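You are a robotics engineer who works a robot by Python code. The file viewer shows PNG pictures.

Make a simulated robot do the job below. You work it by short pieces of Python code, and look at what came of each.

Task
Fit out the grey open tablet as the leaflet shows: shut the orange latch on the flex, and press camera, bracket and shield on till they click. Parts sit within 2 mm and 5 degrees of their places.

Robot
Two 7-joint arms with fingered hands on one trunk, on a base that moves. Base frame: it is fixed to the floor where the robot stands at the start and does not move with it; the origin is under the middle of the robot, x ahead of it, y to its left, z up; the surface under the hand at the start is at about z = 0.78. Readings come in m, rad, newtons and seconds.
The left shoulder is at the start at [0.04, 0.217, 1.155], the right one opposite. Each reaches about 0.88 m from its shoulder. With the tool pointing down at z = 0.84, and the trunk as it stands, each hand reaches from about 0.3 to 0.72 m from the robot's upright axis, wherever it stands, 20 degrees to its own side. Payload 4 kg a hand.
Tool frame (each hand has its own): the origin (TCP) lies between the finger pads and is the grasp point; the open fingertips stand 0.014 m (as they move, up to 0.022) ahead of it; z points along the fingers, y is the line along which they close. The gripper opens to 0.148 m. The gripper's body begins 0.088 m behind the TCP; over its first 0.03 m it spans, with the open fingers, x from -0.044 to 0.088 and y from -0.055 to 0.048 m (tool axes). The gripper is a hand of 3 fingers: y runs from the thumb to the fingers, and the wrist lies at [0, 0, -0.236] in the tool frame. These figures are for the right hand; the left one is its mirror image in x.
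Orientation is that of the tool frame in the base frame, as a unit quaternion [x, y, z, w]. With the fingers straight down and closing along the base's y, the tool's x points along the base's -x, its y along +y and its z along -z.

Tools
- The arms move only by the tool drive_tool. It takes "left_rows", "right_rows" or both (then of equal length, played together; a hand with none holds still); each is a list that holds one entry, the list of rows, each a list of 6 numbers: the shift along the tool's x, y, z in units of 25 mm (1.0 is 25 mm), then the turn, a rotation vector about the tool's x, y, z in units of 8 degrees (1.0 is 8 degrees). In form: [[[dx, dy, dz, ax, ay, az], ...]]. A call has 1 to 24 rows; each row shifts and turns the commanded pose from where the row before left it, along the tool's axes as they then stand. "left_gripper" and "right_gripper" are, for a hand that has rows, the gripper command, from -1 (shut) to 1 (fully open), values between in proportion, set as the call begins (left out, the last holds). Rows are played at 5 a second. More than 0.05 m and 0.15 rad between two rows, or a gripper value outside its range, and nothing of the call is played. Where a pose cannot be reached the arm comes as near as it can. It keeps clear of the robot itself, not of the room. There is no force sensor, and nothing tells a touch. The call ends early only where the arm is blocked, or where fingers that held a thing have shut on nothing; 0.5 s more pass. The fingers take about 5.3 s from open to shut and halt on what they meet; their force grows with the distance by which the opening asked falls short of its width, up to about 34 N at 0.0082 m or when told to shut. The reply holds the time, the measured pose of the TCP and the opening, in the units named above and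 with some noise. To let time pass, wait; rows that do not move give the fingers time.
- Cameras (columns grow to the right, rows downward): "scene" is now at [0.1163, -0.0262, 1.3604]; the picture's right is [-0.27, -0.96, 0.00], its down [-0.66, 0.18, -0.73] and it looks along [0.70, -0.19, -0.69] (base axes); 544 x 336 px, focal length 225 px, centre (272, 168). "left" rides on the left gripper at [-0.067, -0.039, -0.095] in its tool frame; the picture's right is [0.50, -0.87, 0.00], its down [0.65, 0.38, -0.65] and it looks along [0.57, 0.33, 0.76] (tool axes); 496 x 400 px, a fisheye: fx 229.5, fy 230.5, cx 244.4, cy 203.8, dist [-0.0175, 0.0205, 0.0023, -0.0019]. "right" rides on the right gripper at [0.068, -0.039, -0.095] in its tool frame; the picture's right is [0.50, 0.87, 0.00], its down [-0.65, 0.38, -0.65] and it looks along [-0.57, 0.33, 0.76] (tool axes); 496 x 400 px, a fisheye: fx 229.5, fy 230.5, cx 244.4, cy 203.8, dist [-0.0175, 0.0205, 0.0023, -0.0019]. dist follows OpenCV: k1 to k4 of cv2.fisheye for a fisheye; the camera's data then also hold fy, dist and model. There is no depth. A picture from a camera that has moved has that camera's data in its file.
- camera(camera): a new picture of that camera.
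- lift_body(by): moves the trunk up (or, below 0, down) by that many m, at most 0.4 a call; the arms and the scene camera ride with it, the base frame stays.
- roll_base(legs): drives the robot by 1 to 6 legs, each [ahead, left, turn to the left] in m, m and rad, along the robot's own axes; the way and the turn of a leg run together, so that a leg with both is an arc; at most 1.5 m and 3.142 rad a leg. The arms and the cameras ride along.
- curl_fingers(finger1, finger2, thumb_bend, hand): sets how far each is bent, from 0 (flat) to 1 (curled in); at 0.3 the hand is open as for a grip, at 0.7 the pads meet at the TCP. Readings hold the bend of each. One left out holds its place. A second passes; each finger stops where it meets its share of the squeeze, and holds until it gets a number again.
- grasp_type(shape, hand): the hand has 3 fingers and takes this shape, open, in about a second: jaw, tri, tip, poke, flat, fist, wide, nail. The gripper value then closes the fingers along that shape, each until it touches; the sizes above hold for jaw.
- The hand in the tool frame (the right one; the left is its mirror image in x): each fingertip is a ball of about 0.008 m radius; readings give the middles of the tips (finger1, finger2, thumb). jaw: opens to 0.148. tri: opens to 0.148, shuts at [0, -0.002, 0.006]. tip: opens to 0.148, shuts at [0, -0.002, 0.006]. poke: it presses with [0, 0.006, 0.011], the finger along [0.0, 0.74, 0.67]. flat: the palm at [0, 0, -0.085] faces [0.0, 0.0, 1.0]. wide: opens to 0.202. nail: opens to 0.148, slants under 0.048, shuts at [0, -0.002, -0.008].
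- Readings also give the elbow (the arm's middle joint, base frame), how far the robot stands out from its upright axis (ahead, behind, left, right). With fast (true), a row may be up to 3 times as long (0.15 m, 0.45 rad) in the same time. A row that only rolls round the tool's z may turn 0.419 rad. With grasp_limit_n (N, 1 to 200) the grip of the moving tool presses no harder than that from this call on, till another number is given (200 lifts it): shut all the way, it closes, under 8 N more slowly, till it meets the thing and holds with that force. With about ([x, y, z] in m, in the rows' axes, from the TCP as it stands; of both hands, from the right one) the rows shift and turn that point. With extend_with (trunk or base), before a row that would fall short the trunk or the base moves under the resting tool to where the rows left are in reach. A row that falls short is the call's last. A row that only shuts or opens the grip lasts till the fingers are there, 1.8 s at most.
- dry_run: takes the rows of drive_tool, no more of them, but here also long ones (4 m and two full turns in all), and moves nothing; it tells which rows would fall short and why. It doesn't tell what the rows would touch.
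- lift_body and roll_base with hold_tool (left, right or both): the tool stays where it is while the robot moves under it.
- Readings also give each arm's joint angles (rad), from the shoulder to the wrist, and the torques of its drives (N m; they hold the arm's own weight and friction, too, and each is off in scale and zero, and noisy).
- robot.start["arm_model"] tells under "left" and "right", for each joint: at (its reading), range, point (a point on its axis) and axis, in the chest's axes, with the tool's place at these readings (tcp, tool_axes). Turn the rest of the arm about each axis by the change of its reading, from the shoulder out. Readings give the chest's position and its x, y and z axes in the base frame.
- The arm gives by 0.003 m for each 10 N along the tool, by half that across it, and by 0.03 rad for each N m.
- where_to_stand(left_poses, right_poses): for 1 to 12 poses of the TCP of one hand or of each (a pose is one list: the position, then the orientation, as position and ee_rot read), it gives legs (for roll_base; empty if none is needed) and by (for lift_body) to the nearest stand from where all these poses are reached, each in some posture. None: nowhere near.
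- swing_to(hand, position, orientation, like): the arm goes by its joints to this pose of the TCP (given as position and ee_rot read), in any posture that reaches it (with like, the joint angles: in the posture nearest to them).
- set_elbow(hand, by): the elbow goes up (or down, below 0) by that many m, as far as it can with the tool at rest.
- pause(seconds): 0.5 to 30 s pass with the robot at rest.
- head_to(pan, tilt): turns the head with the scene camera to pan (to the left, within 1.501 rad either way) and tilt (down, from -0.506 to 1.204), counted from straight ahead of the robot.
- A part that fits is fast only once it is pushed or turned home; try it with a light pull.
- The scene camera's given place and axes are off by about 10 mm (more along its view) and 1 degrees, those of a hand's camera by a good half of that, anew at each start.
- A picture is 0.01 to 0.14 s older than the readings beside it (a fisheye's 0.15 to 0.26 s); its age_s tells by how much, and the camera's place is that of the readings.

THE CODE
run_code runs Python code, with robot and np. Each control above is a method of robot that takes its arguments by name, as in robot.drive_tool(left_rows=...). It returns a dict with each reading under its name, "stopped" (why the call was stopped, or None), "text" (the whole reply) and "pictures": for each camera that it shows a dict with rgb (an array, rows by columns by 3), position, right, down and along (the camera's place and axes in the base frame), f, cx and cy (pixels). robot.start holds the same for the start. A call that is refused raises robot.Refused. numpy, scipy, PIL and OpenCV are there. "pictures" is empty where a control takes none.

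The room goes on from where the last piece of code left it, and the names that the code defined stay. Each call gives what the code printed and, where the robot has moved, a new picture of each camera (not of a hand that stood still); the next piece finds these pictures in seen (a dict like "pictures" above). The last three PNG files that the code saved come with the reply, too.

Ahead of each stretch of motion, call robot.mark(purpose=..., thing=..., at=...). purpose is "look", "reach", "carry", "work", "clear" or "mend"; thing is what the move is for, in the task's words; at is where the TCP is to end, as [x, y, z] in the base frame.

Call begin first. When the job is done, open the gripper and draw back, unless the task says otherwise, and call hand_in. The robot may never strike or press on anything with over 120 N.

Request:
begin()

```text
The code runs in /workdir/runs/start0.
time_s: 0.0
left_position: [0.4432, 0.0826, 1.0593]
left_ee_rot: [-0.001, 1.0, 0.0, 0.0]
left_opening: 0.1478
left_shape: jaw
left_bend: [0.3, 0.3, 0.3]
left_fingertips: [[-0.0705, 0.0411, 0.0059], [0.0709, 0.041, 0.006], [-0.0001, -0.0827, 0.0053]]
left_joint angles: [1.913, 0.457, -1.567, 1.833, -1.904, 2.011, -0.85]
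left_joint torques: [16.2, -0.46, 5.9, -1.78, -0.1, -0.01, 0.05]
left_elbow: [0.3612, 0.3512, 1.2713]
right_position: [0.3668, -0.266, 1.0808]
right_ee_rot: [0.0, 1.0, 0.001, -0.001]
right_opening: 0.1477
right_shape: jaw
right_bend: [0.3, 0.3, 0.3]
right_fingertips: [[0.0708, 0.041, 0.0059], [-0.0713, 0.0413, 0.006], [-0.0002, -0.0817, 0.0055]]
right_joint angles: [1.772, 0.972, -1.211, 2.161, -2.152, 2.499, 1.869]
right_joint torques: [11.2, -1.79, 6.46, -0.58, 0.06, 0.08, -0.04]
right_elbow: [0.2656, -0.5024, 1.2103]
trunk travel left (down, up): [-0.326, 0.18]
robot x, y, heading: [-0.0044, -0.0027, -0.0]
stands out: [0.539, 0.276, 0.408, 0.575]
chest position: [0.0037, -0.0014, 1.1547]
chest axes: [[1.0, 0.0, -0.0043], [0.0, 1.0, 0.0009], [0.0043, -0.0009, 1.0]]
head pan, tilt: [-0.269, 0.75]
at 0 s; pictures: scene, right, left
```

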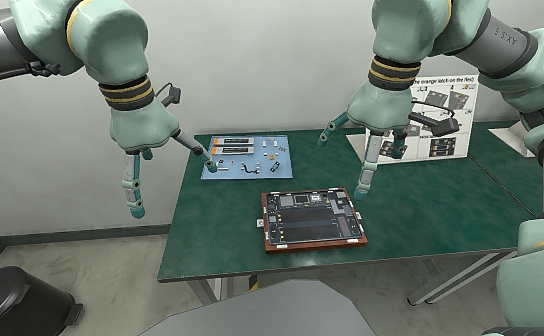

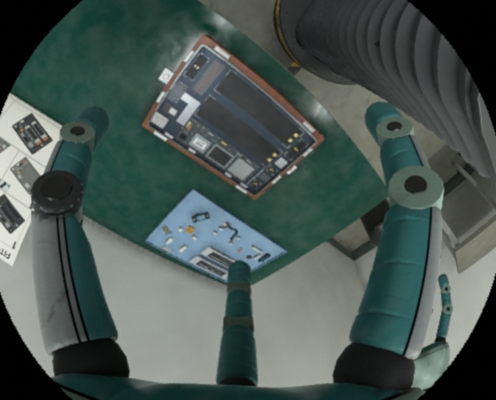

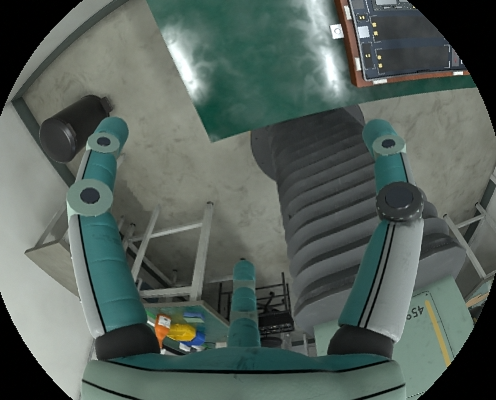

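```python
import cv2, json
from PIL import Image
print(robot.start.keys())
for k,v in robot.start['pictures'].items():
    print(k,{a:b for a,b in v.items() if a!='rgb'})
print(robot.start['arm_model'])
def crop(p,box,s,name):
    im=p['rgb'] if isinstance(p,dict) else p
    x0,y0,x1,y1=box
    c=cv2.resize(np.ascontiguousarray(im[y0:y1,x0:x1]),None,fx=s,fy=s,interpolation=cv2.INTER_CUBIC)
    Image.fromarray(c).save(name)
P=robot.start['pictures']
crop(P['scene'],(180,110,380,270),5,'a.png')
crop(P['scene'],(340,60,500,180),6,'b.png')
crop(P['right'],(130,20,340,290),4,'c.png')
```

```text
dict_keys(['stopped', 'text', 'time_s', 'left_position', 'left_ee_rot', 'left_opening', 'left_shape', 'left_bend', 'left_fingertips', 'left_joint angles', 'left_joint torques', 'left_elbow', 'right_position', 'right_ee_rot', 'right_opening', 'right_shape', 'right_bend', 'right_fingertips', 'right_joint angles', 'right_joint torques', 'right_elbow', 'trunk travel left (down, up)', 'robot x, y, heading', 'stands out', 'chest position', 'chest axes', 'head pan, tilt', 'pictures', 'arm_model'])
scene {'position': array([ 0.1163, -0.0262,  1.3604]), 'right': array([-2.661e-01, -9.639e-01,  3.000e-04]), 'down': array([-0.6608,  0.1823, -0.7281]), 'along': array([ 0.7018, -0.1939, -0.6855]), 'f': 224.9, 'cx': 272.0, 'cy': 168.0, 'age_s': 0.029}
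right {'position': array([ 0.2983, -0.3039,  1.1774]), 'right': array([-0.4996,  0.8662,  0.0025]), 'down': array([0.6568, 0.377 , 0.6531]), 'along': array([ 0.5647,  0.3279, -0.7574]), 'f': 229.5, 'cx': 244.4, 'cy': 203.8, 'fy': 230.5, 'dist': array([-0.0175,  0.0205,  0.0023, -0.0019]), 'model': 'fisheye', 'age_s': 0.236}
left {'position': array([0.5113, 0.044 , 1.1555]), 'right': array([-0.4983, -0.867 , -0.0013]), 'down': array([-0.655 ,  0.3755,  0.6557]), 'along': array([-0.568 ,  0.3276, -0.755 ]), 'f': 229.5, 'cx': 244.4, 'cy': 203.8, 'fy': 230.5, 'dist': array([-0.0175,  0.0205,  0.0023, -0.0019]), 'model': 'fisheye', 'age_s': 0.183}
{'left': {'at': [1.91358, 0.45797, -1.56678, 1.83242, -1.90381, 2.01027, -0.85032], 'range': [[-1.15192, 2.96706], [-0.40143, 2.56563], [-2.56563, 2.56563], [0.03491, 2.51327], [-2.86234, 2.86234], [-2.86234, 2.86234], [-3.00197, 3.00197]], 'point': [[0.0351, 0.1474, 0.0008], [0.0351, 0.2176, 0.0008], [0.1275, 0.2661, 0.0342], [0.3556, 0.3522, 0.1167], [0.3995, 0.2709, 0.1331], [0.4339, 0.0856, 0.1465], [0.4343, 0.0856, 0.0915]], 'axis': [[0.0, -1.0, 0.0009], [-0.3401, 0.0008, 0.9404], [-0.8435, -0.4423, -0.3047], [0.3418, -0.0045, -0.9398], [-0.182, 0.9807, -0.0709], [0.5667, 0.6516, 0.5042], [-0.0078, 0.0006, 1.0]], 'slides': [False, False, False, False, False, False, False], 'tcp': [0.4357, 0.0855, -0.0892], 'tool_axes': [[-1.0, -0.0009, -0.0078], [-0.0009, 1.0, -0.0006], [0.0078, -0.0006, -1.0]]}, 'right': {'at': [1.77116, 0.97267, -1.21213, 2.16142, -2.15112, 2.49949, 1.8696], 'range': [[-1.15192, 2.96706], [-0.40143, 2.56563], [-2.56563, 2.56563], [0.03491, 2.51327], [-2.86234, 2.86234], [-2.86234, 2.86234], [-3.00197, 3.00197]], 'point': [[0.0351, -0.1454, 0.0011], [0.0351, -0.2155, 0.0012], [0.0955, -0.3061, 0.0138], [0.2571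, -0.5014, 0.0583], [0.3057, -0.4334, 0.1008], [0.3554, -0.2637, 0.1672], [0.3558, -0.2637, 0.1122]], 'axis': [[0.0, -1.0, 0.0009], [0.2032, -0.0009, -0.9791], [0.5514, -0.8263, 0.1152], [-0.4743, -0.1969, 0.858], [0.2631, 0.8984, 0.3516], [-0.2516, 0.8271, -0.5026], [0.0073, -0.0007, -1.0]], 'slides': [False, False, False, False, False, False, False], 'tcp': [0.3571, -0.2639, -0.0685], 'tool_axes': [[-1.0, -0.0004, -0.0073], [-0.0004, 1.0, -0.0007], [0.0073, -0.0007, -1.0]]}}
at 0 s; pictures: a.png, b.png, c.png
```

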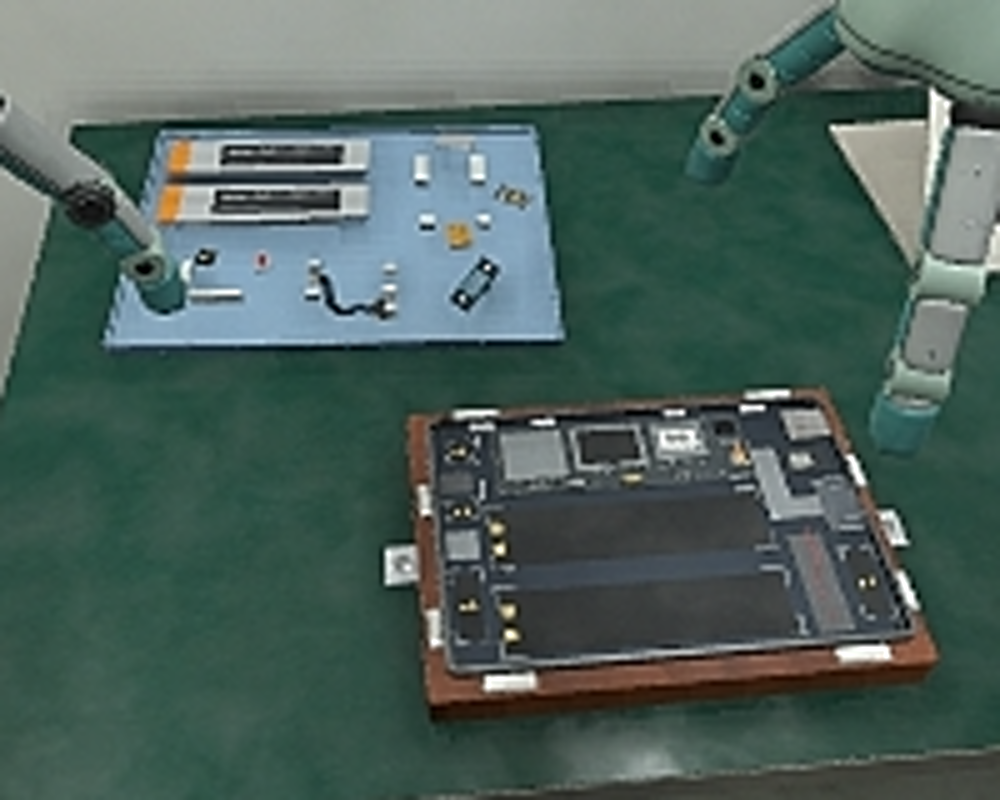

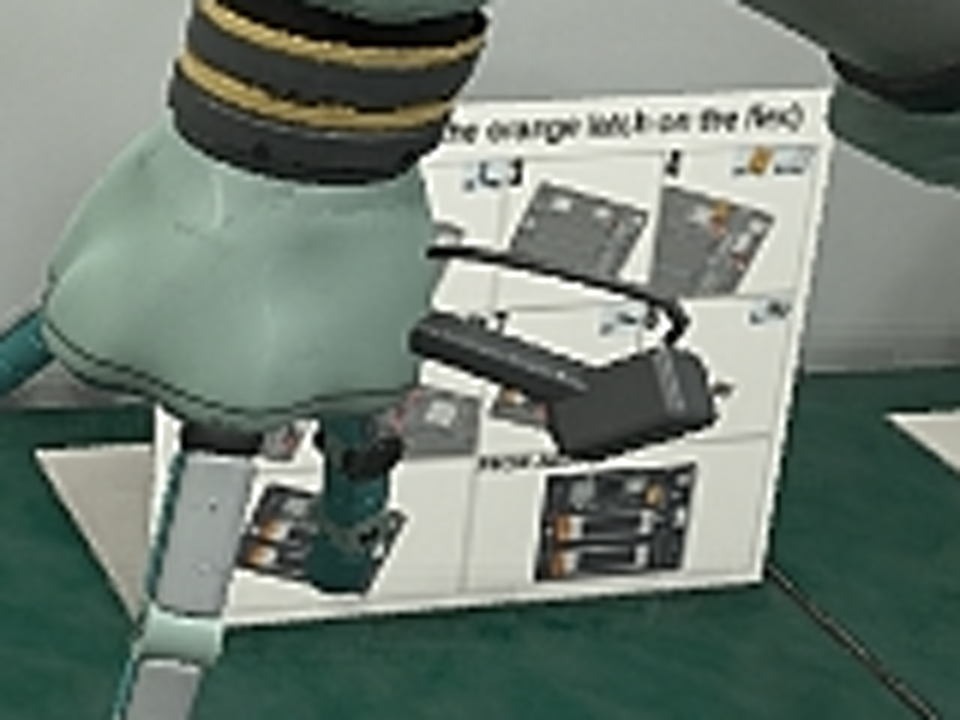

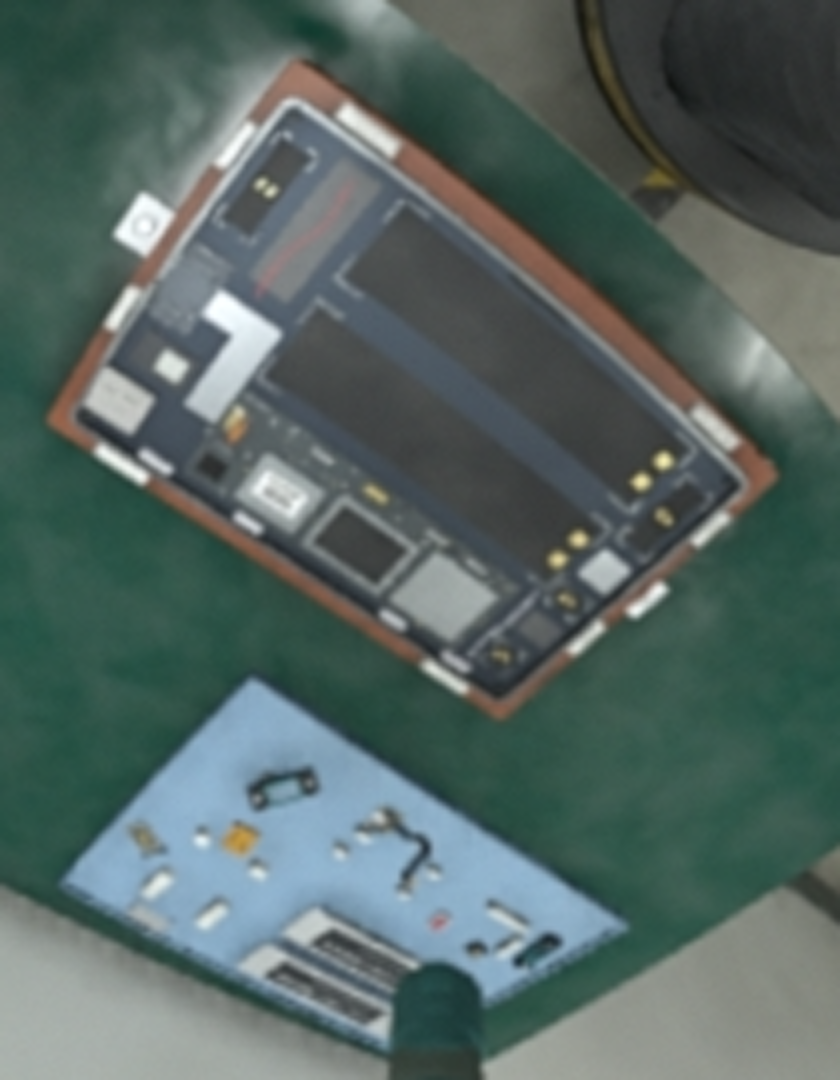

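```python
from scipy.spatial.transform import Rotation as Rot
def camR(p): return np.stack([p['right'],p['down'],p['along']],1)
def ray(p,u,v):
    u=np.asarray(u,float);v=np.asarray(v,float)
    x=(u-p['cx'])/p['f']; y=(v-p['cy'])/p.get('fy',p['f'])
    if p.get('model')=='fisheye':
        td=np.hypot(x,y); k=p['dist']; t=td.copy()
        for _ in range(12):
            f=t*(1+k[0]*t**2+k[1]*t**4+k[2]*t**6+k[3]*t**8)-td
            df=1+3*k[0]*t**2+5*k[1]*t**4+7*k[2]*t**6+9*k[3]*t**8
            t=t-f/df
        s=np.sin(t)/np.maximum(td,1e-12)
        d=np.stack([x*s,y*s,np.cos(t)],-1)
    else:
        d=np.stack([x,y,np.ones_like(x)],-1); d/=np.linalg.norm(d,axis=-1,keepdims=True)
    return d@camR(p).T
def onz(p,u,v,z):
    d=ray(p,u,v); t=(z-p['position'][2])/d[...,2]
    return p['position']+d*t[...,None]
def proj(p,X):
    c=(np.asarray(X,float)-p['position'])@camR(p)
    if p.get('model')=='fisheye':
        r=np.hypot(c[...,0],c[...,1]); t=np.arctan2(r,c[...,2]); k=p['dist']
        td=t*(1+k[0]*t**2+k[1]*t**4+k[2]*t**6+k[3]*t**8)
        s=td/np.maximum(r,1e-12)
        return np.stack([p['cx']+p['f']*c[...,0]*s,p['cy']+p['fy']*c[...,1]*s],-1)
    return np.stack([p['cx']+p['f']*c[...,0]/c[...,2],p['cy']+p['f']*c[...,1]/c[...,2]],-1)
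def tri(obs):
    A=np.zeros((3,3));b=np.zeros(3)
    for p,u,v in obs:
        d=ray(p,u,v);M=np.eye(3)-np.outer(d,d);A+=M;b+=M@p['position']
    X=np.linalg.solve(A,b)
    return X,[np.round(proj(p,X)-[u,v],1) for p,u,v in obs]
np.set_printoptions(precision=4,suppress=True,linewidth=160)
s=P['scene']
for n,uv in dict(lf1=(375,164),lf2=(467,157),mat1=(201,179),mat2=(293,178),mat3=(287,135),mat4=(212,136),fix1=(266,254),fix2=(366,246),tab=(158,281),tab2=(195,135)).items():
    print(n,onz(s,*uv,0.78))
r=P['right']
print(tri([(s,293,178),(r,130+254/4,20+675/4)]))
print(tri([(s,201,179),(r,130+629/4,20+929/4)]))
print(tri([(s,287.4,135.4),(r,130+60/4,20+885/4)]))
print(tri([(s,180+430/5,110+703/5),(r,130+778/4,20+470/4)]))
print(tri([(s,180+938/5,110+659/5),(r,130+298/4,20+58/4)]))
def avg(cam,n=8):
    ps=[robot.camera(camera=cam)['pictures'][cam] for _ in range(n)]
    p=dict(ps[-1]); p['rgb']=np.clip(np.mean([q['rgb'].astype(float) for q in ps],0)+.5,0,255).astype(np.uint8)
    for k in ['position','right','down','along']: p[k]=np.mean([q[k] for q in ps],0)
    return p
o=robot.camera(camera='scene'); print(o['text'])
S0=avg('scene');R0=avg('right');L0=avg('left')
crop(S0,(180,110,380,270),5,'a.png')
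crop(R0,(0,80,100,280),5,'b.png')
crop(L0,(320,0,496,110),6,'c.png')
print(robot.camera(camera='scene')['text'])
```

```text
lf1 [ 0.627  -0.5774  0.78  ]
lf2 [ 0.5661 -0.9541  0.78  ]
mat1 [0.7227 0.0698 0.78  ]
mat2 [ 0.6399 -0.2492  0.78  ]
mat3 [ 0.8997 -0.312   0.78  ]
mat4 [0.9808 0.011  0.78  ]
fix1 [ 0.391  -0.0855  0.78  ]
fix2 [ 0.3399 -0.3564  0.78  ]
tab [0.3949 0.187  0.78  ]
tab2 [1.0087 0.0835 0.78  ]
(array([ 0.6261, -0.2483,  0.7798]), [array([1. , 2.8]), array([-1.2,  4.5])])
(array([0.6982, 0.0667, 0.7891]), [array([0.7, 2.9]), array([-1.1,  3.4])])
(array([ 0.8919, -0.3123,  0.7712]), [array([0.1, 2.2]), array([-1.3,  2.8])])
(array([ 0.3759, -0.089 ,  0.8057]), [array([2.6, 3.8]), array([-0.8,  6. ])])
(array([ 0.3253, -0.3515,  0.8199]), [array([4.3, 2.2]), array([1.5, 7. ])])
taken
taken
at 0 s; pictures: a.png, b.png, c.png
```

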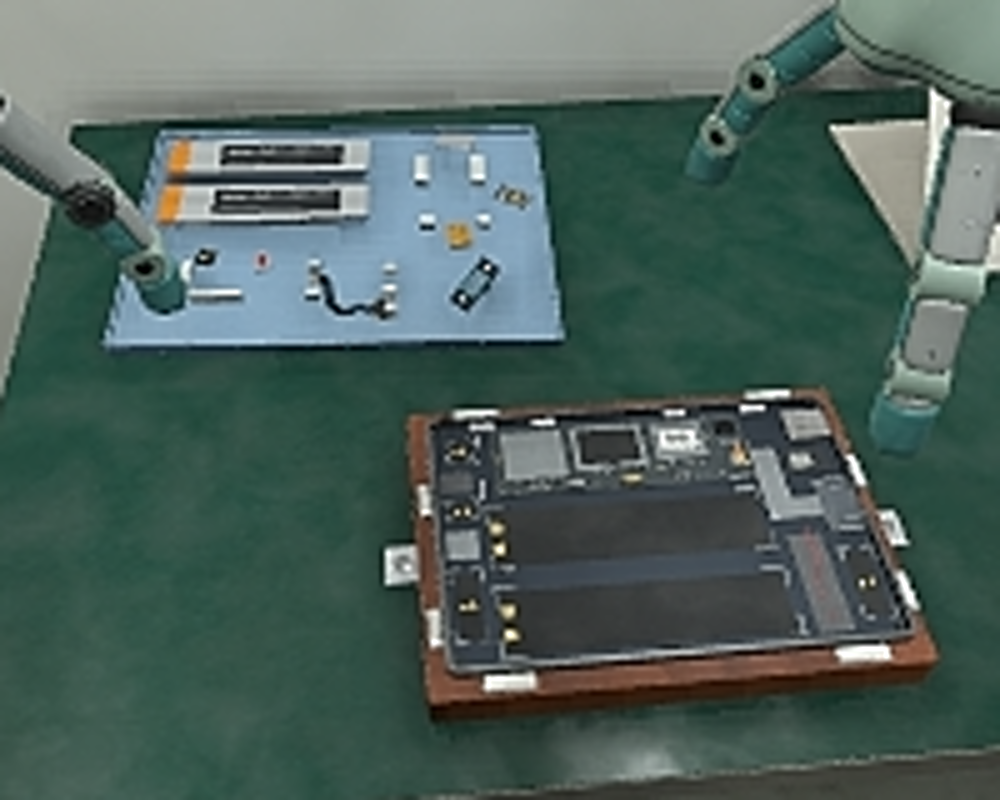

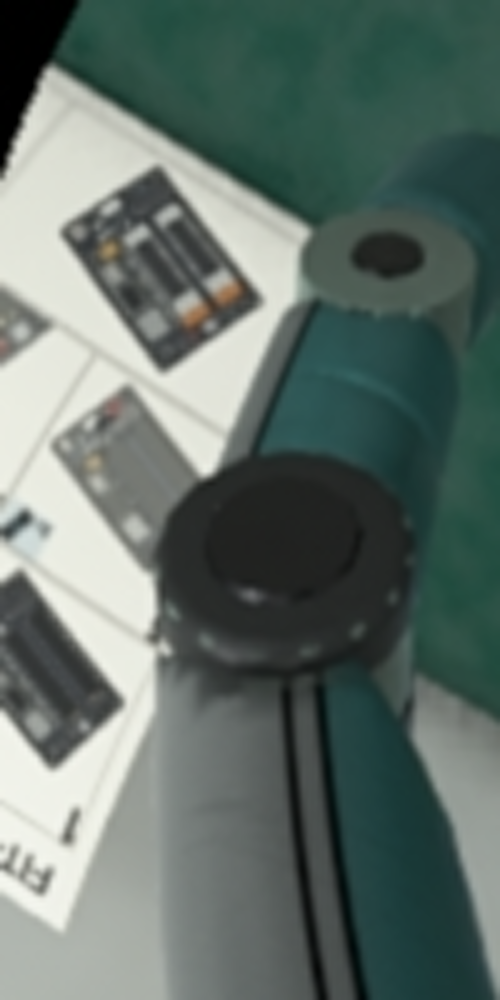

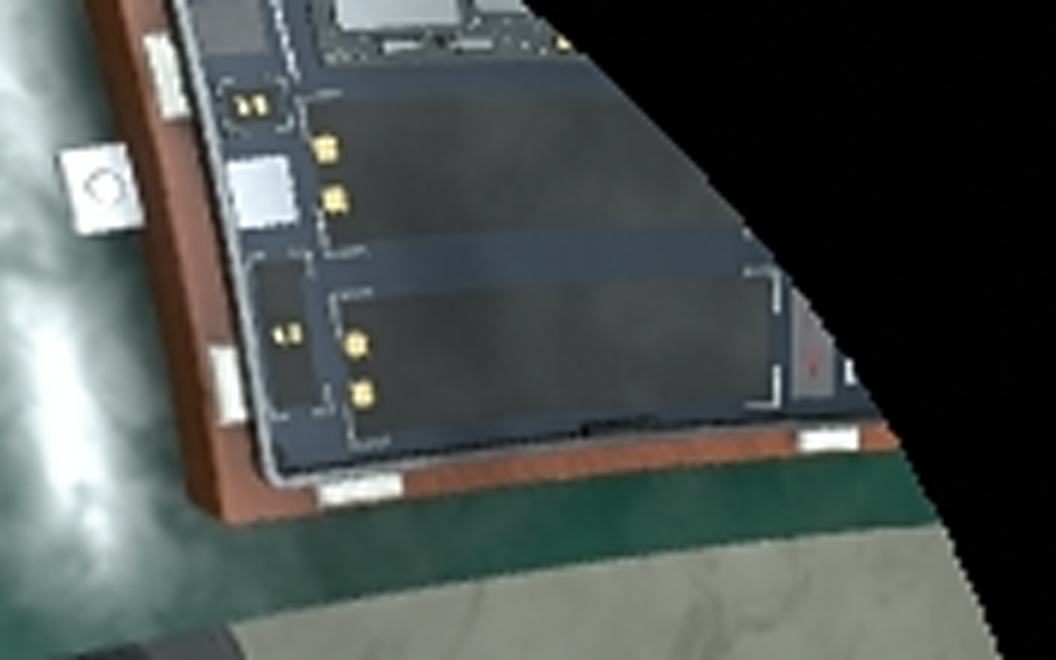

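```python
from scipy.spatial.transform import Slerp
ST={k:v for k,v in robot.start.items() if k not in('pictures','arm_model','text')}
def upd(o):
    for k,v in o.items():
        if k not in('pictures','text'): ST[k]=v
    return o
def pose(h): return np.array(ST[h+'_position'],float),Rot.from_quat(ST[h+'_ee_rot']).as_matrix()
CMD={h:pose(h) for h in('left','right')}
RD=np.diag([-1.,1,-1])
def Rz(a): return Rot.from_euler('z',a,degrees=True).as_matrix()
def Rax(ax,a): 
    ax=np.array(ax,float); return Rot.from_rotvec(ax/np.linalg.norm(ax)*np.radians(a)).as_matrix()
def mkrows(p0,R0,wps,step=0.04,astep=0.13):
    rows=[];p=p0.copy();R=R0.copy()
    for w in wps:
        p1=np.array(w[0],float);R1=w[1] if w[1] is not None else R
        st=w[2] if len(w)>2 else step
        rv=Rot.from_matrix(R.T@R1).as_rotvec()
        n=max(1,int(np.ceil(max(np.linalg.norm(p1-p)/st,np.linalg.norm(rv)/astep)-1e-6)))
        pa,Ra=p.copy(),R.copy()
        for i in range(1,n+1):
            pn=pa+(p1-pa)*i/n;Rn=Ra@Rot.from_rotvec(rv*i/n).as_matrix()
            rows.append(list(R.T@(pn-p)/0.025)+list(Rot.from_matrix(R.T@Rn).as_rotvec()/np.radians(8)))
            p,R=pn,Rn
    return [[float(x) for x in r] for r in rows],p,R
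def dry(h,wps,**k):
    rows,p,R=mkrows(*CMD[h],wps,**k)
    if len(rows)>24: rows,p,R=mkrows(*CMD[h],wps,step=0.2,astep=0.6)
    o=robot.dry_run(**{h+'_rows':[rows]}); print(len(rows),o['text']); return o
# leaflet plane
tl=ray(R0,13,266); print(tl)
a=onz(s,375,164,0.78);b=onz(s,467,157,0.78)
print(tri([(s,340+770/6,60+580/6),(R0,10,93)]))
e=(b-a)/np.linalg.norm(b-a)
for d,o_,base in((tl,R0['position'],a),(ray(s,340+832/6,60+88/6),s['position'],b)):
    t=((base-o_)@e)/(d@e); print(o_+t*d)
CT={'right':(np.array([0.068,-0.039,-0.095]),),'left':(np.array([-0.067,-0.039,-0.095]),)}
Rl=Rz(-9)@Rax([0,1,0],-42)@Rz(-30)@RD
cam=np.array([0.385,-0.725,1.0])
pl=cam-Rl@CT['right'][0]
print(pl,Rl@np.array([-0.57,0.33,0.76]),[pl+Rl@np.array(t) for t in ST['right_fingertips']],pl+Rl@[0,0,-0.236])
dry('right',[(pl,Rl)]);
```

```text
[ 0.8488 -0.4704 -0.2411]
(array([ 0.2212, -0.2034,  1.2558]), [array([-17.4, -20.5]), array([620.7, 229.3])])
[ 0.8597 -0.6151  1.0179]
[ 0.7195 -0.9789  1.0445]
[ 0.5053 -0.7443  0.9819] [ 0.9858 -0.1553 -0.1241] [array([ 0.4903, -0.6701,  0.9502]), array([ 0.5698, -0.7544,  1.0325]), array([ 0.468 , -0.8101,  0.9505])] [ 0.3493 -0.7196  1.1572]
13 every row is in reach
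right fingertips at the last pose, as now bent (base frame): [[0.489, -0.669, 0.954], [0.568, -0.753, 1.036], [0.467, -0.809, 0.954]]
at 0 s; pictures: scene
```

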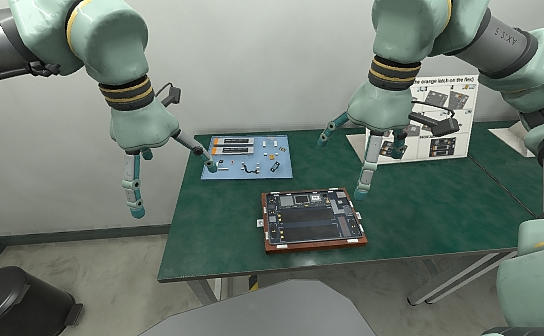

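```python
LOG=[]
def go(h,wps,grip=None,limit=None,step=0.04,astep=0.13,hold=0,quiet=False,**kw):
    rows,p,R=mkrows(*CMD[h],wps,step=step,astep=astep) if wps else ([],*CMD[h])
    rows+= [[0.]*6]*hold
    o=None
    for i in range(0,len(rows),24):
        a={h+'_rows':[rows[i:i+24]]}
        if grip is not None and i==0: a[h+'_gripper']=float(grip)
        if limit is not None and i==0: a['grasp_limit_n']=limit
        o=upd(robot.drive_tool(**a,**kw))
        if o['stopped']: 
            print('STOPPED',o['text']); CMD[h]=pose(h); return o
    CMD[h]=(p,R)
    pm,Rm=pose(h)
    if not quiet: print(h,'t',o['time_s'],'pos',pm,'err mm',np.round((pm-p)*1e3,1),'deg',np.round(np.degrees(Rot.from_matrix(Rm@R.T).as_rotvec()),2),'open',o[h+'_opening'])
    return o
def snap(h,n=6):
    p=avg(h,n)
    if h!='scene':
        p['tcp']=pose(h); p['cmd']=CMD[h]; p['tips']=np.array(ST[h+'_fingertips'])
    p['cam']=h; p['st']=dict(ST); LOG.append(p); return p
def plane_view(p,o,ex,ey,w,hh,res,name=None,interp=cv2.INTER_CUBIC):
    u=(np.arange(int(w/res))+.5)*res-w/2; v=(np.arange(int(hh/res))+.5)*res-hh/2
    X=np.array(o)+u[None,:,None]*np.array(ex)+v[:,None,None]*np.array(ey)
    uv=proj(p,X).astype(np.float32)
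    im=cv2.remap(p['rgb'],uv[...,0],uv[...,1],interp)
    if name: Image.fromarray(im).save(name)
    return im
Rl=Rz(-9)@Rax([0,1,0],-36)@Rz(-30)@RD
cam=np.array([0.46,-0.745,1.02])
pl=cam-Rl@CT['right'][0]
robot.mark(purpose='look',thing='leaflet',at=pl.tolist())
o=go('right',[(pl,Rl)])
print(o['text'])
R1=snap('right')
crop(R1,(0,0,496,400),2,'a.png')
ex=np.array([-0.16,-0.987,0]); up=np.array([0.987*0.47,-0.16*0.47,0.883])
plane_view(R1,[0.67,-0.78,0.91],ex,-up,0.5,0.4,0.0004,'b.png');
```

```text
right t 3.9 pos [ 0.5704 -0.7509  0.9916] err mm [-7.4 13.   2.4] deg [-0.22  1.02  1.21] open 0.1477
time_s: 3.9
left_position: [0.4446, 0.0825, 1.0608]
left_ee_rot: [0.0, 1.0, 0.001, -0.001]
left_opening: 0.1478
left_shape: jaw
left_bend: [0.3, 0.3, 0.3]
left_fingertips: [[-0.0705, 0.0411, 0.0059], [0.0709, 0.041, 0.006], [-0.0001, -0.0827, 0.0053]]
left_joint angles: [1.911, 0.461, -1.567, 1.836, -1.904, 2.009, -0.85]
left_joint torques: [15.42, -0.32, 5.67, -1.71, -0.17, -0.05, 0.05]
left_elbow: [0.3611, 0.3538, 1.2698]
right_position: [0.5704, -0.7509, 0.9916]
right_ee_rot: [0.308, 0.903, 0.055, 0.296]
right_opening: 0.1477
right_shape: jaw
right_bend: [0.3, 0.3, 0.3]
right_fingertips: [[0.0708, 0.041, 0.0059], [-0.0713, 0.0413, 0.006], [-0.0002, -0.0817, 0.0055]]
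right_joint angles: [1.616, 0.965, -1.096, 0.127, -2.065, 1.415, 0.908]
right_joint torques: [13.92, -1.05, 1.66, 3.88, 0.26, -0.18, -0.03]
right_elbow: [0.2711, -0.5013, 1.1782]
right hand out of reach, approached as far as the arm can: row 14 (row 14: the arm is stretched; short by 0.018 m and 0.035 rad)
right joints allow a turn about the tool's z of: [2.094, -4.014]
trunk travel left (down, up): [-0.326, 0.18]
robot x, y, heading: [-0.0044, -0.0027, -0.0]
stands out: [0.653, 0.276, 0.407, 0.83]
chest position: [0.0053, -0.0032, 1.1552]
chest axes: [[1.0, 0.0, -0.0043], [0.0, 1.0, 0.0022], [0.0043, -0.0022, 1.0]]
head pan, tilt: [-0.269, 0.75]
at 4 s; pictures: scene, right, a.png, b.png
```

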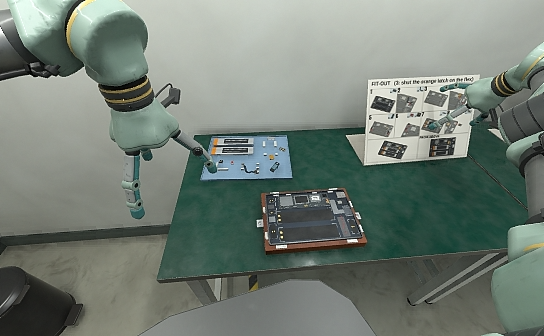

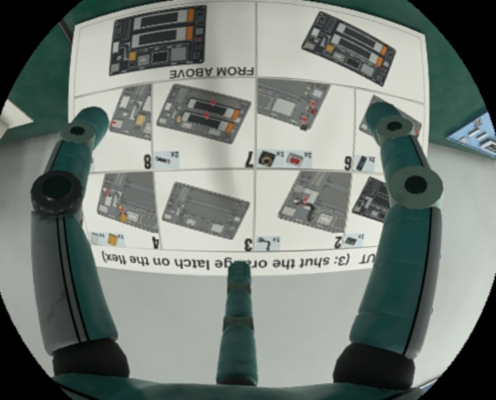

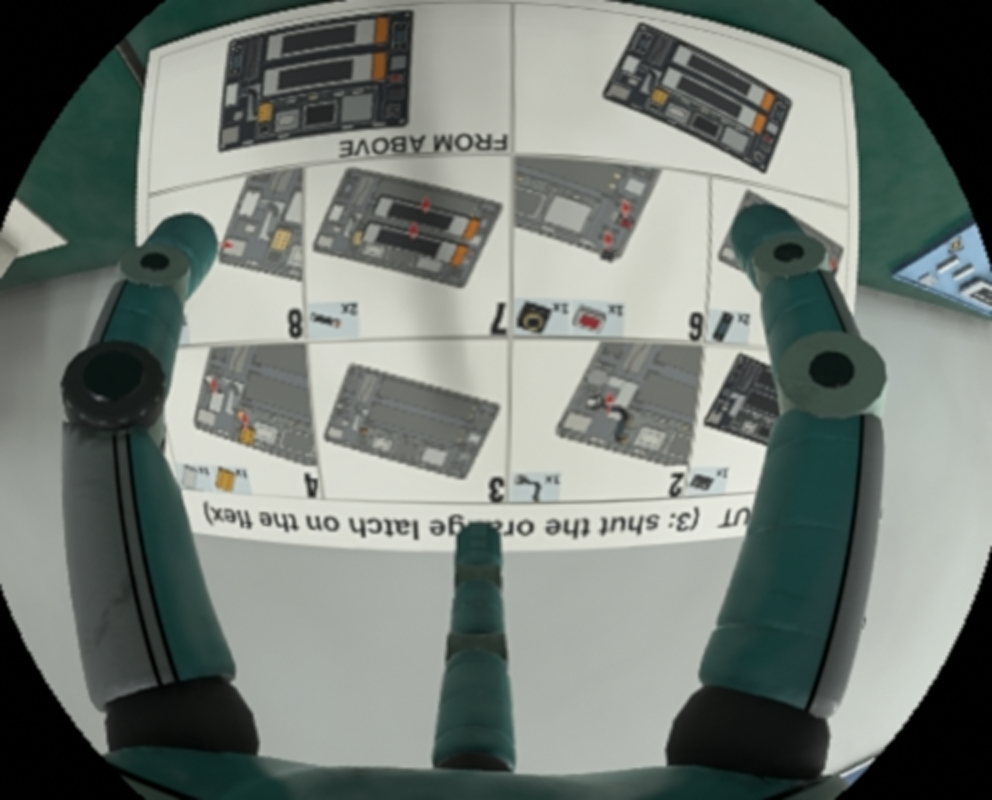

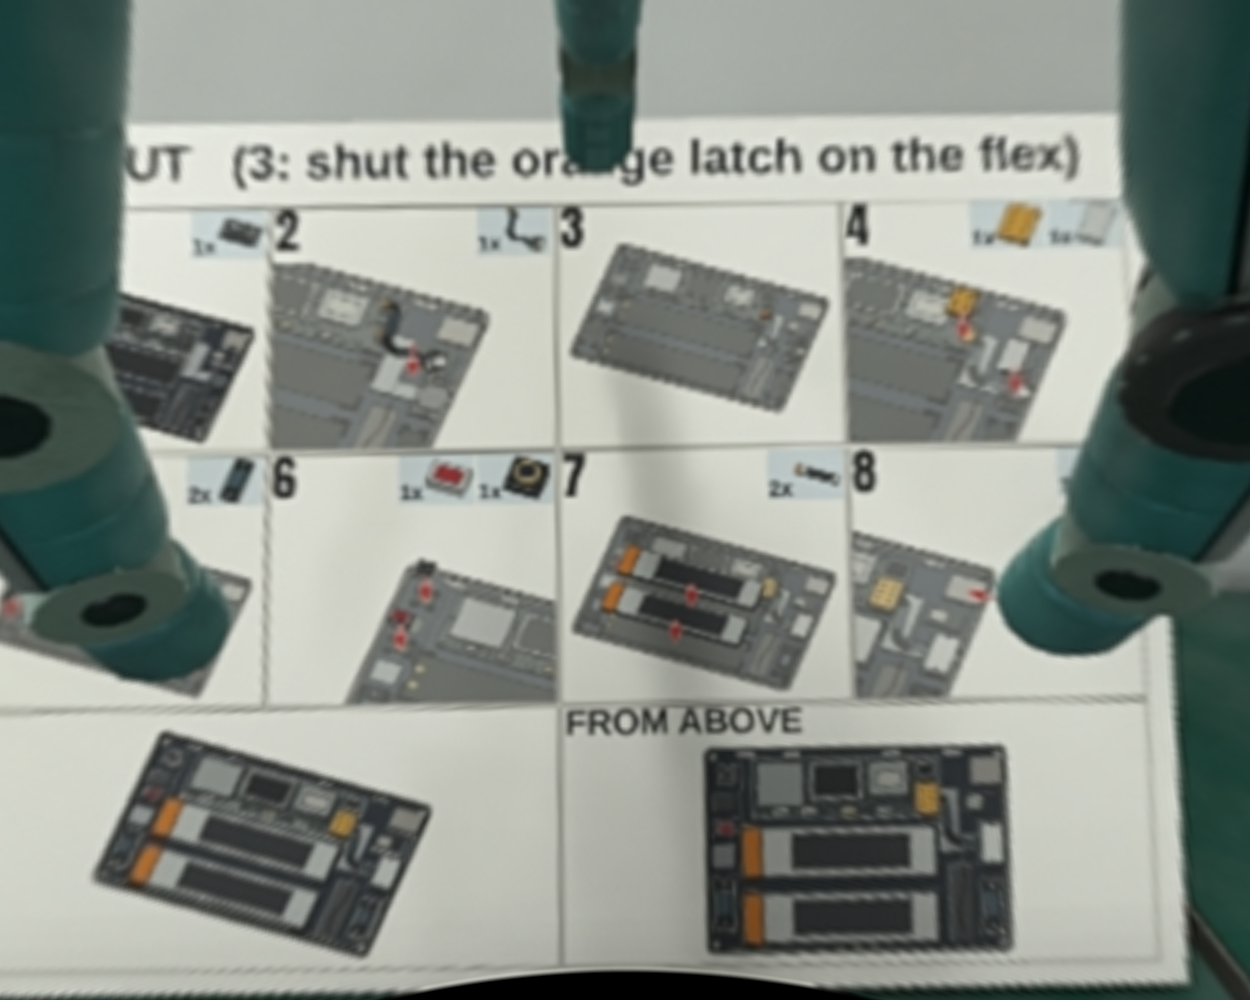

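```python
CMD['right']=pose('right')
def avgf(cam,n=8):
    ps=[robot.camera(camera=cam)['pictures'][cam] for _ in range(n)]
    return ps
ps=avgf('right',6)
A=np.array([q['rgb'].astype(float) for q in ps]); print(A.std(0).mean(), np.std([q['position'] for q in ps],0))
def sharp(rgb,sig=0.9,it=12):
    im=rgb.astype(np.float32)+8; e=im.copy()
    for _ in range(it):
        e=e*cv2.GaussianBlur(im/cv2.GaussianBlur(e,(0,0),sig),(0,0),sig)
    return np.clip(e-8,0,255).astype(np.uint8)
def sh(p,sig=0.9,it=12,gam=1.0):
    q=dict(p);q['rgb']=sharp(p['rgb'],sig,it) if it else p['rgb']
    if gam!=1: q['rgb']=(255*(q['rgb']/255.)**gam).astype(np.uint8)
    return q
R1=snap('right',16)
im=plane_view(sh(R1,gam=0.8),[0.67,-0.78,0.91],ex,-up,0.5,0.4,0.00015,interp=cv2.INTER_LANCZOS4)
k=0.4/0.15
def cut(im,b,k,name): Image.fromarray(im[int(b[1]*k):int(b[3]*k),int(b[0]*k):int(b[2]*k)]).save(name)
cut(im,(680,720,1040,970),k,'a.png')
cut(im,(260,200,700,710),k,'b.png')
cut(im,(700,190,1140,710),k,'c.png')
```

```text
5.938688399885805 [0. 0. 0.]
at 4 s; pictures: a.png, b.png, c.png
```

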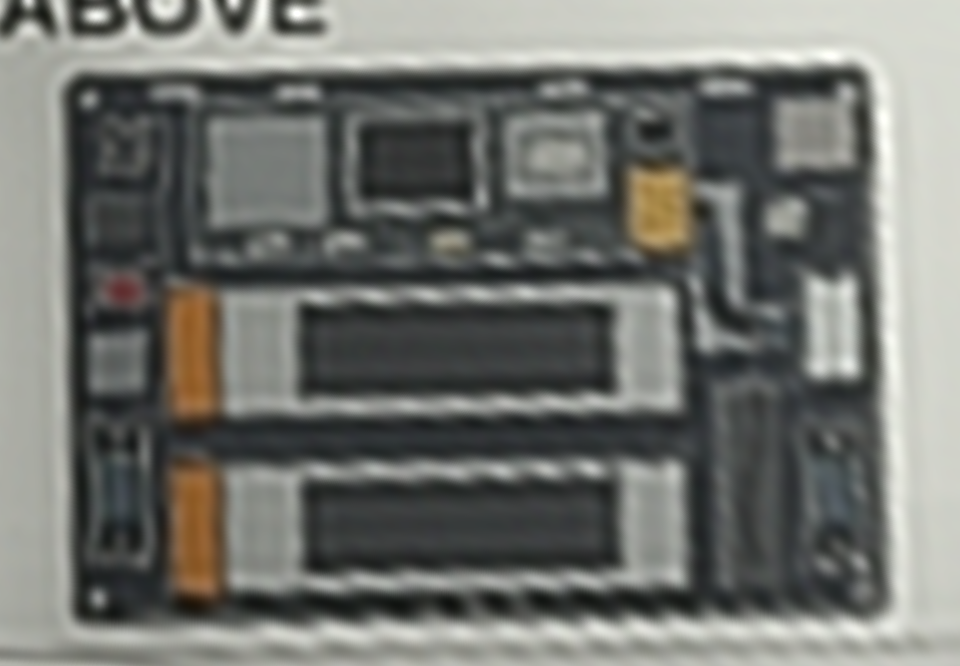

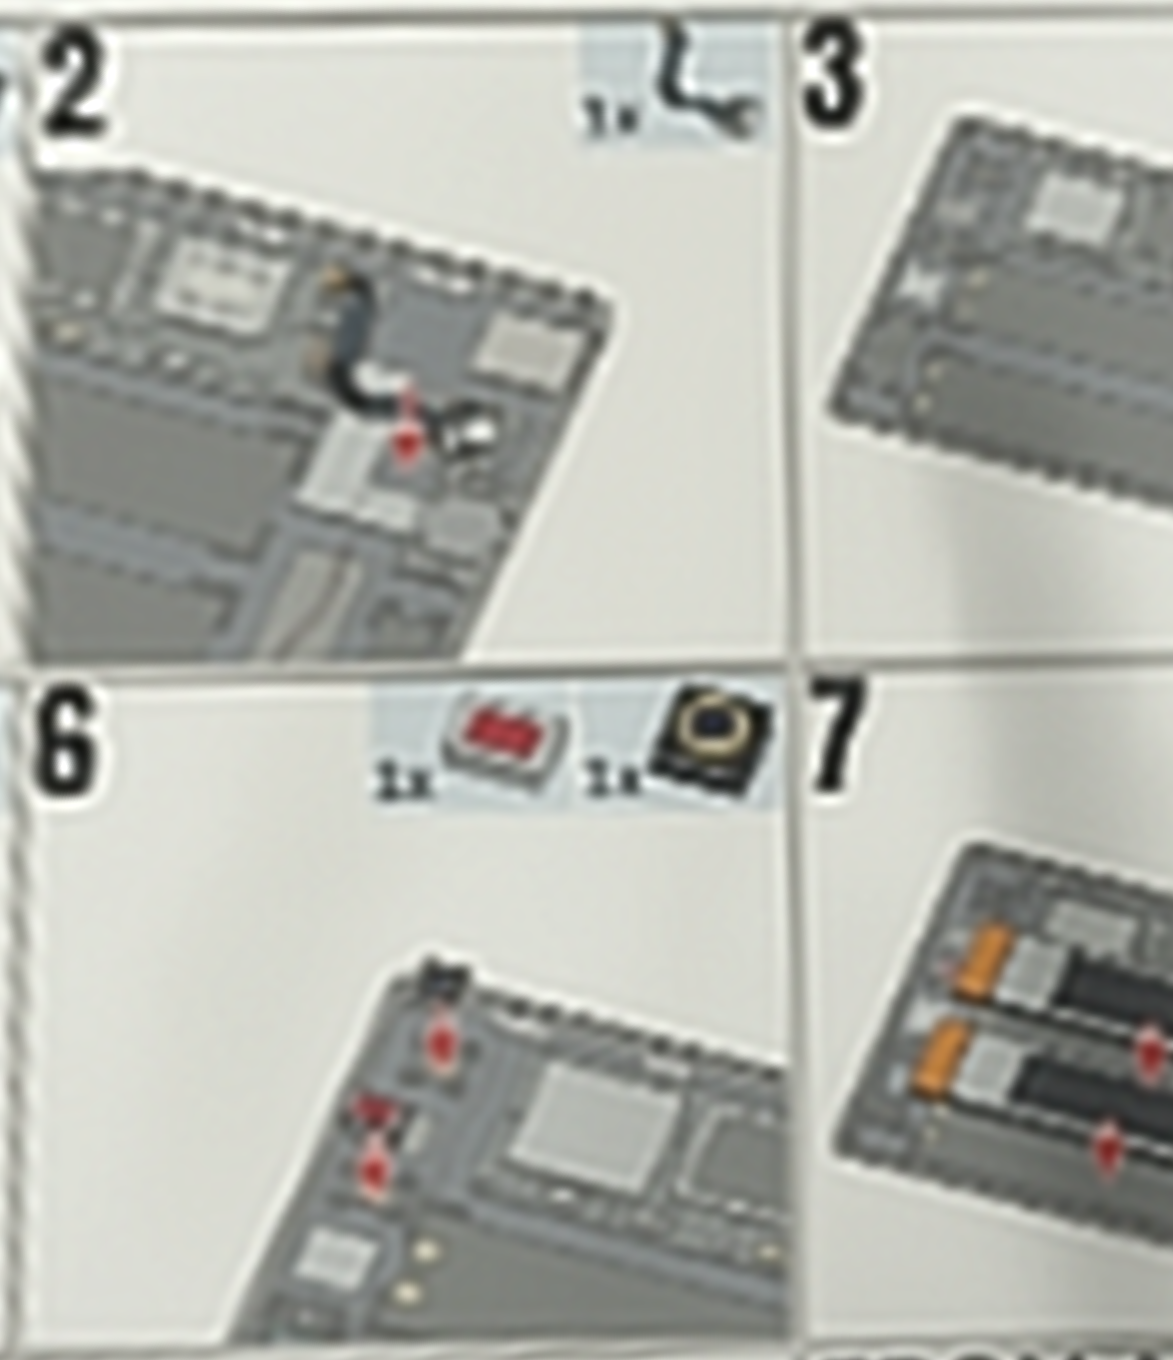

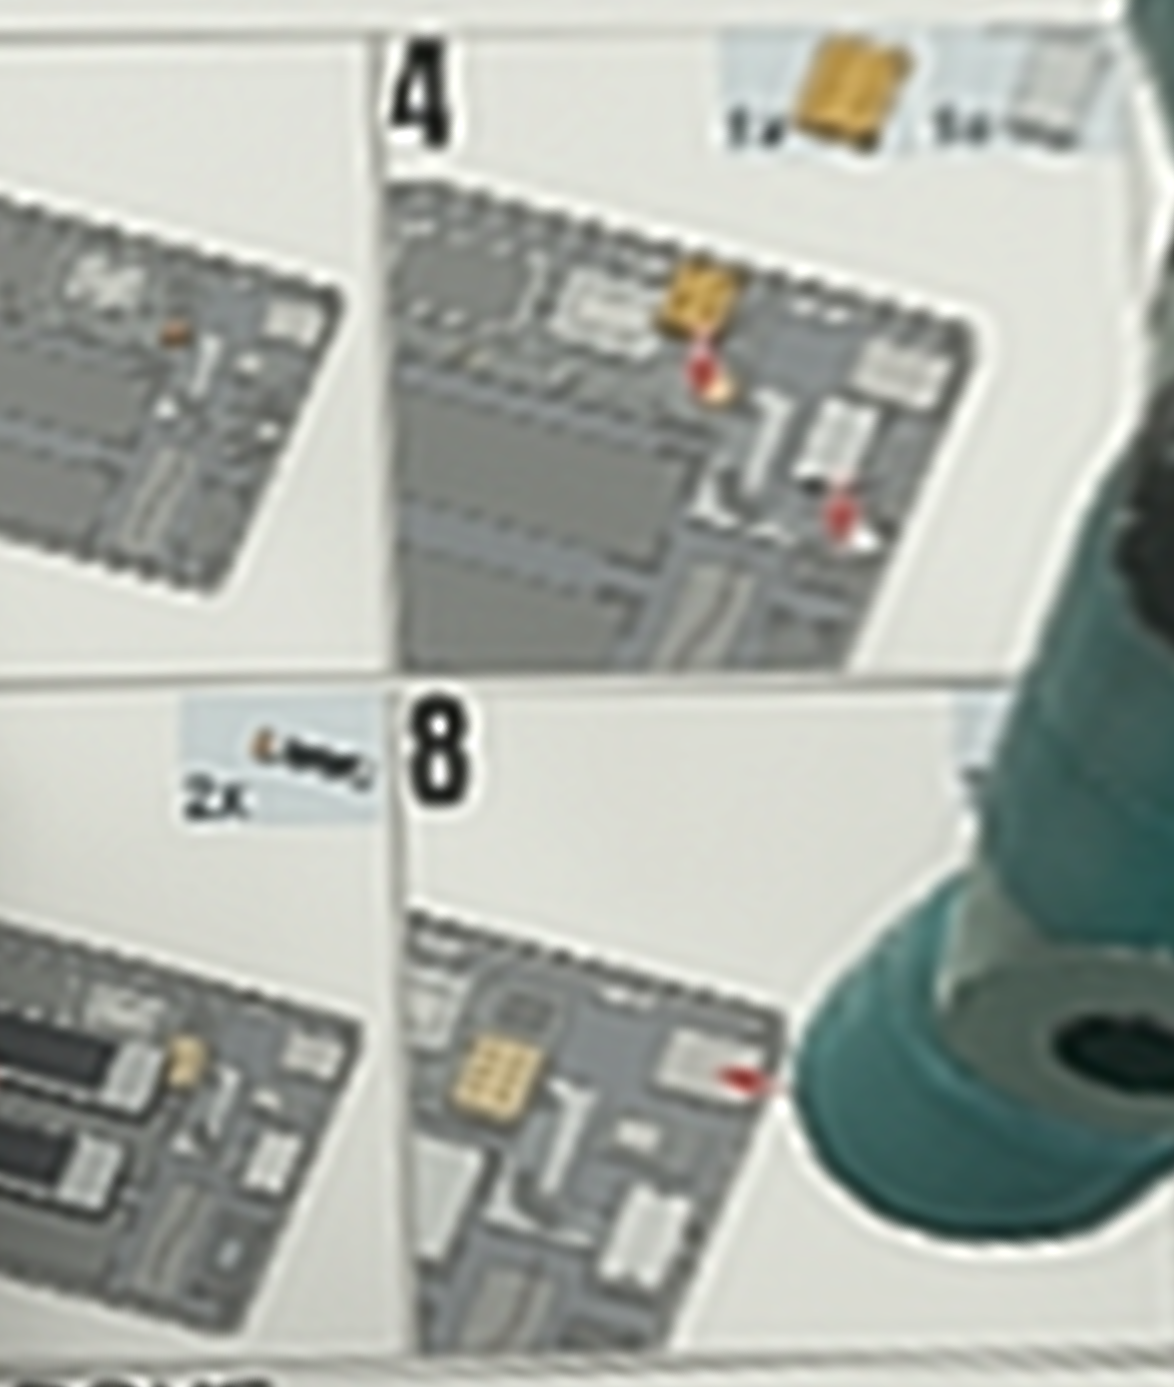

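```python
S1=snap('scene',10);L1=snap('left',10)
for uv in [(158,281),(300,268),(515,250)]: print(onz(S1,*uv,0.78))
for uv in [(213,141),(300,115),(470,88)]: print('L',onz(L1,*uv,0.78))
for uv in [(251,145),(256,165),(275,181)]: print('base',onz(L1,*uv,0.3))
crop(sh(L1,it=0,gam=0.7),(100,60,496,400),3,'a.png')
plane_view(sh(S1,it=0,gam=0.8),[0.62,-0.17,0.79],[0,-1,0],[-1,0,0],0.6,0.75,0.0006,'b.png')
crop(S1,(355,65,490,175),8,'c.png')
q=lambda R:Rot.from_matrix(R).as_quat().tolist()
ps=[[0.88,-0.06,0.79]+q(Rz(-100)@RD),[0.85,-0.25,0.79]+q(Rz(-13)@RD),[0.72,0.03,0.79]+q(Rz(-13)@RD),[0.38,-0.33,0.81]+q(Rz(-13)@RD),[0.42,-0.1,0.81]+q(Rz(-13)@RD)]
print(robot.where_to_stand(right_poses=ps)['text'])
```

```text
[0.3953 0.1864 0.78  ]
[ 0.332  -0.1612  0.78  ]
[ 0.222  -0.7406  0.78  ]
L [0.3864 0.1828 0.78  ]
L [0.3558 0.0252 0.78  ]
L [ 0.2723 -0.3755  0.78  ]
base [0.1313 0.2345 0.3   ]
base [0.0357 0.2628 0.3   ]
base [-0.0824  0.2271  0.3   ]
legs: [[0.525, 0.45, 0.0]]
by: 0.0
at 4 s; pictures: scene, a.png, b.png, c.png
```

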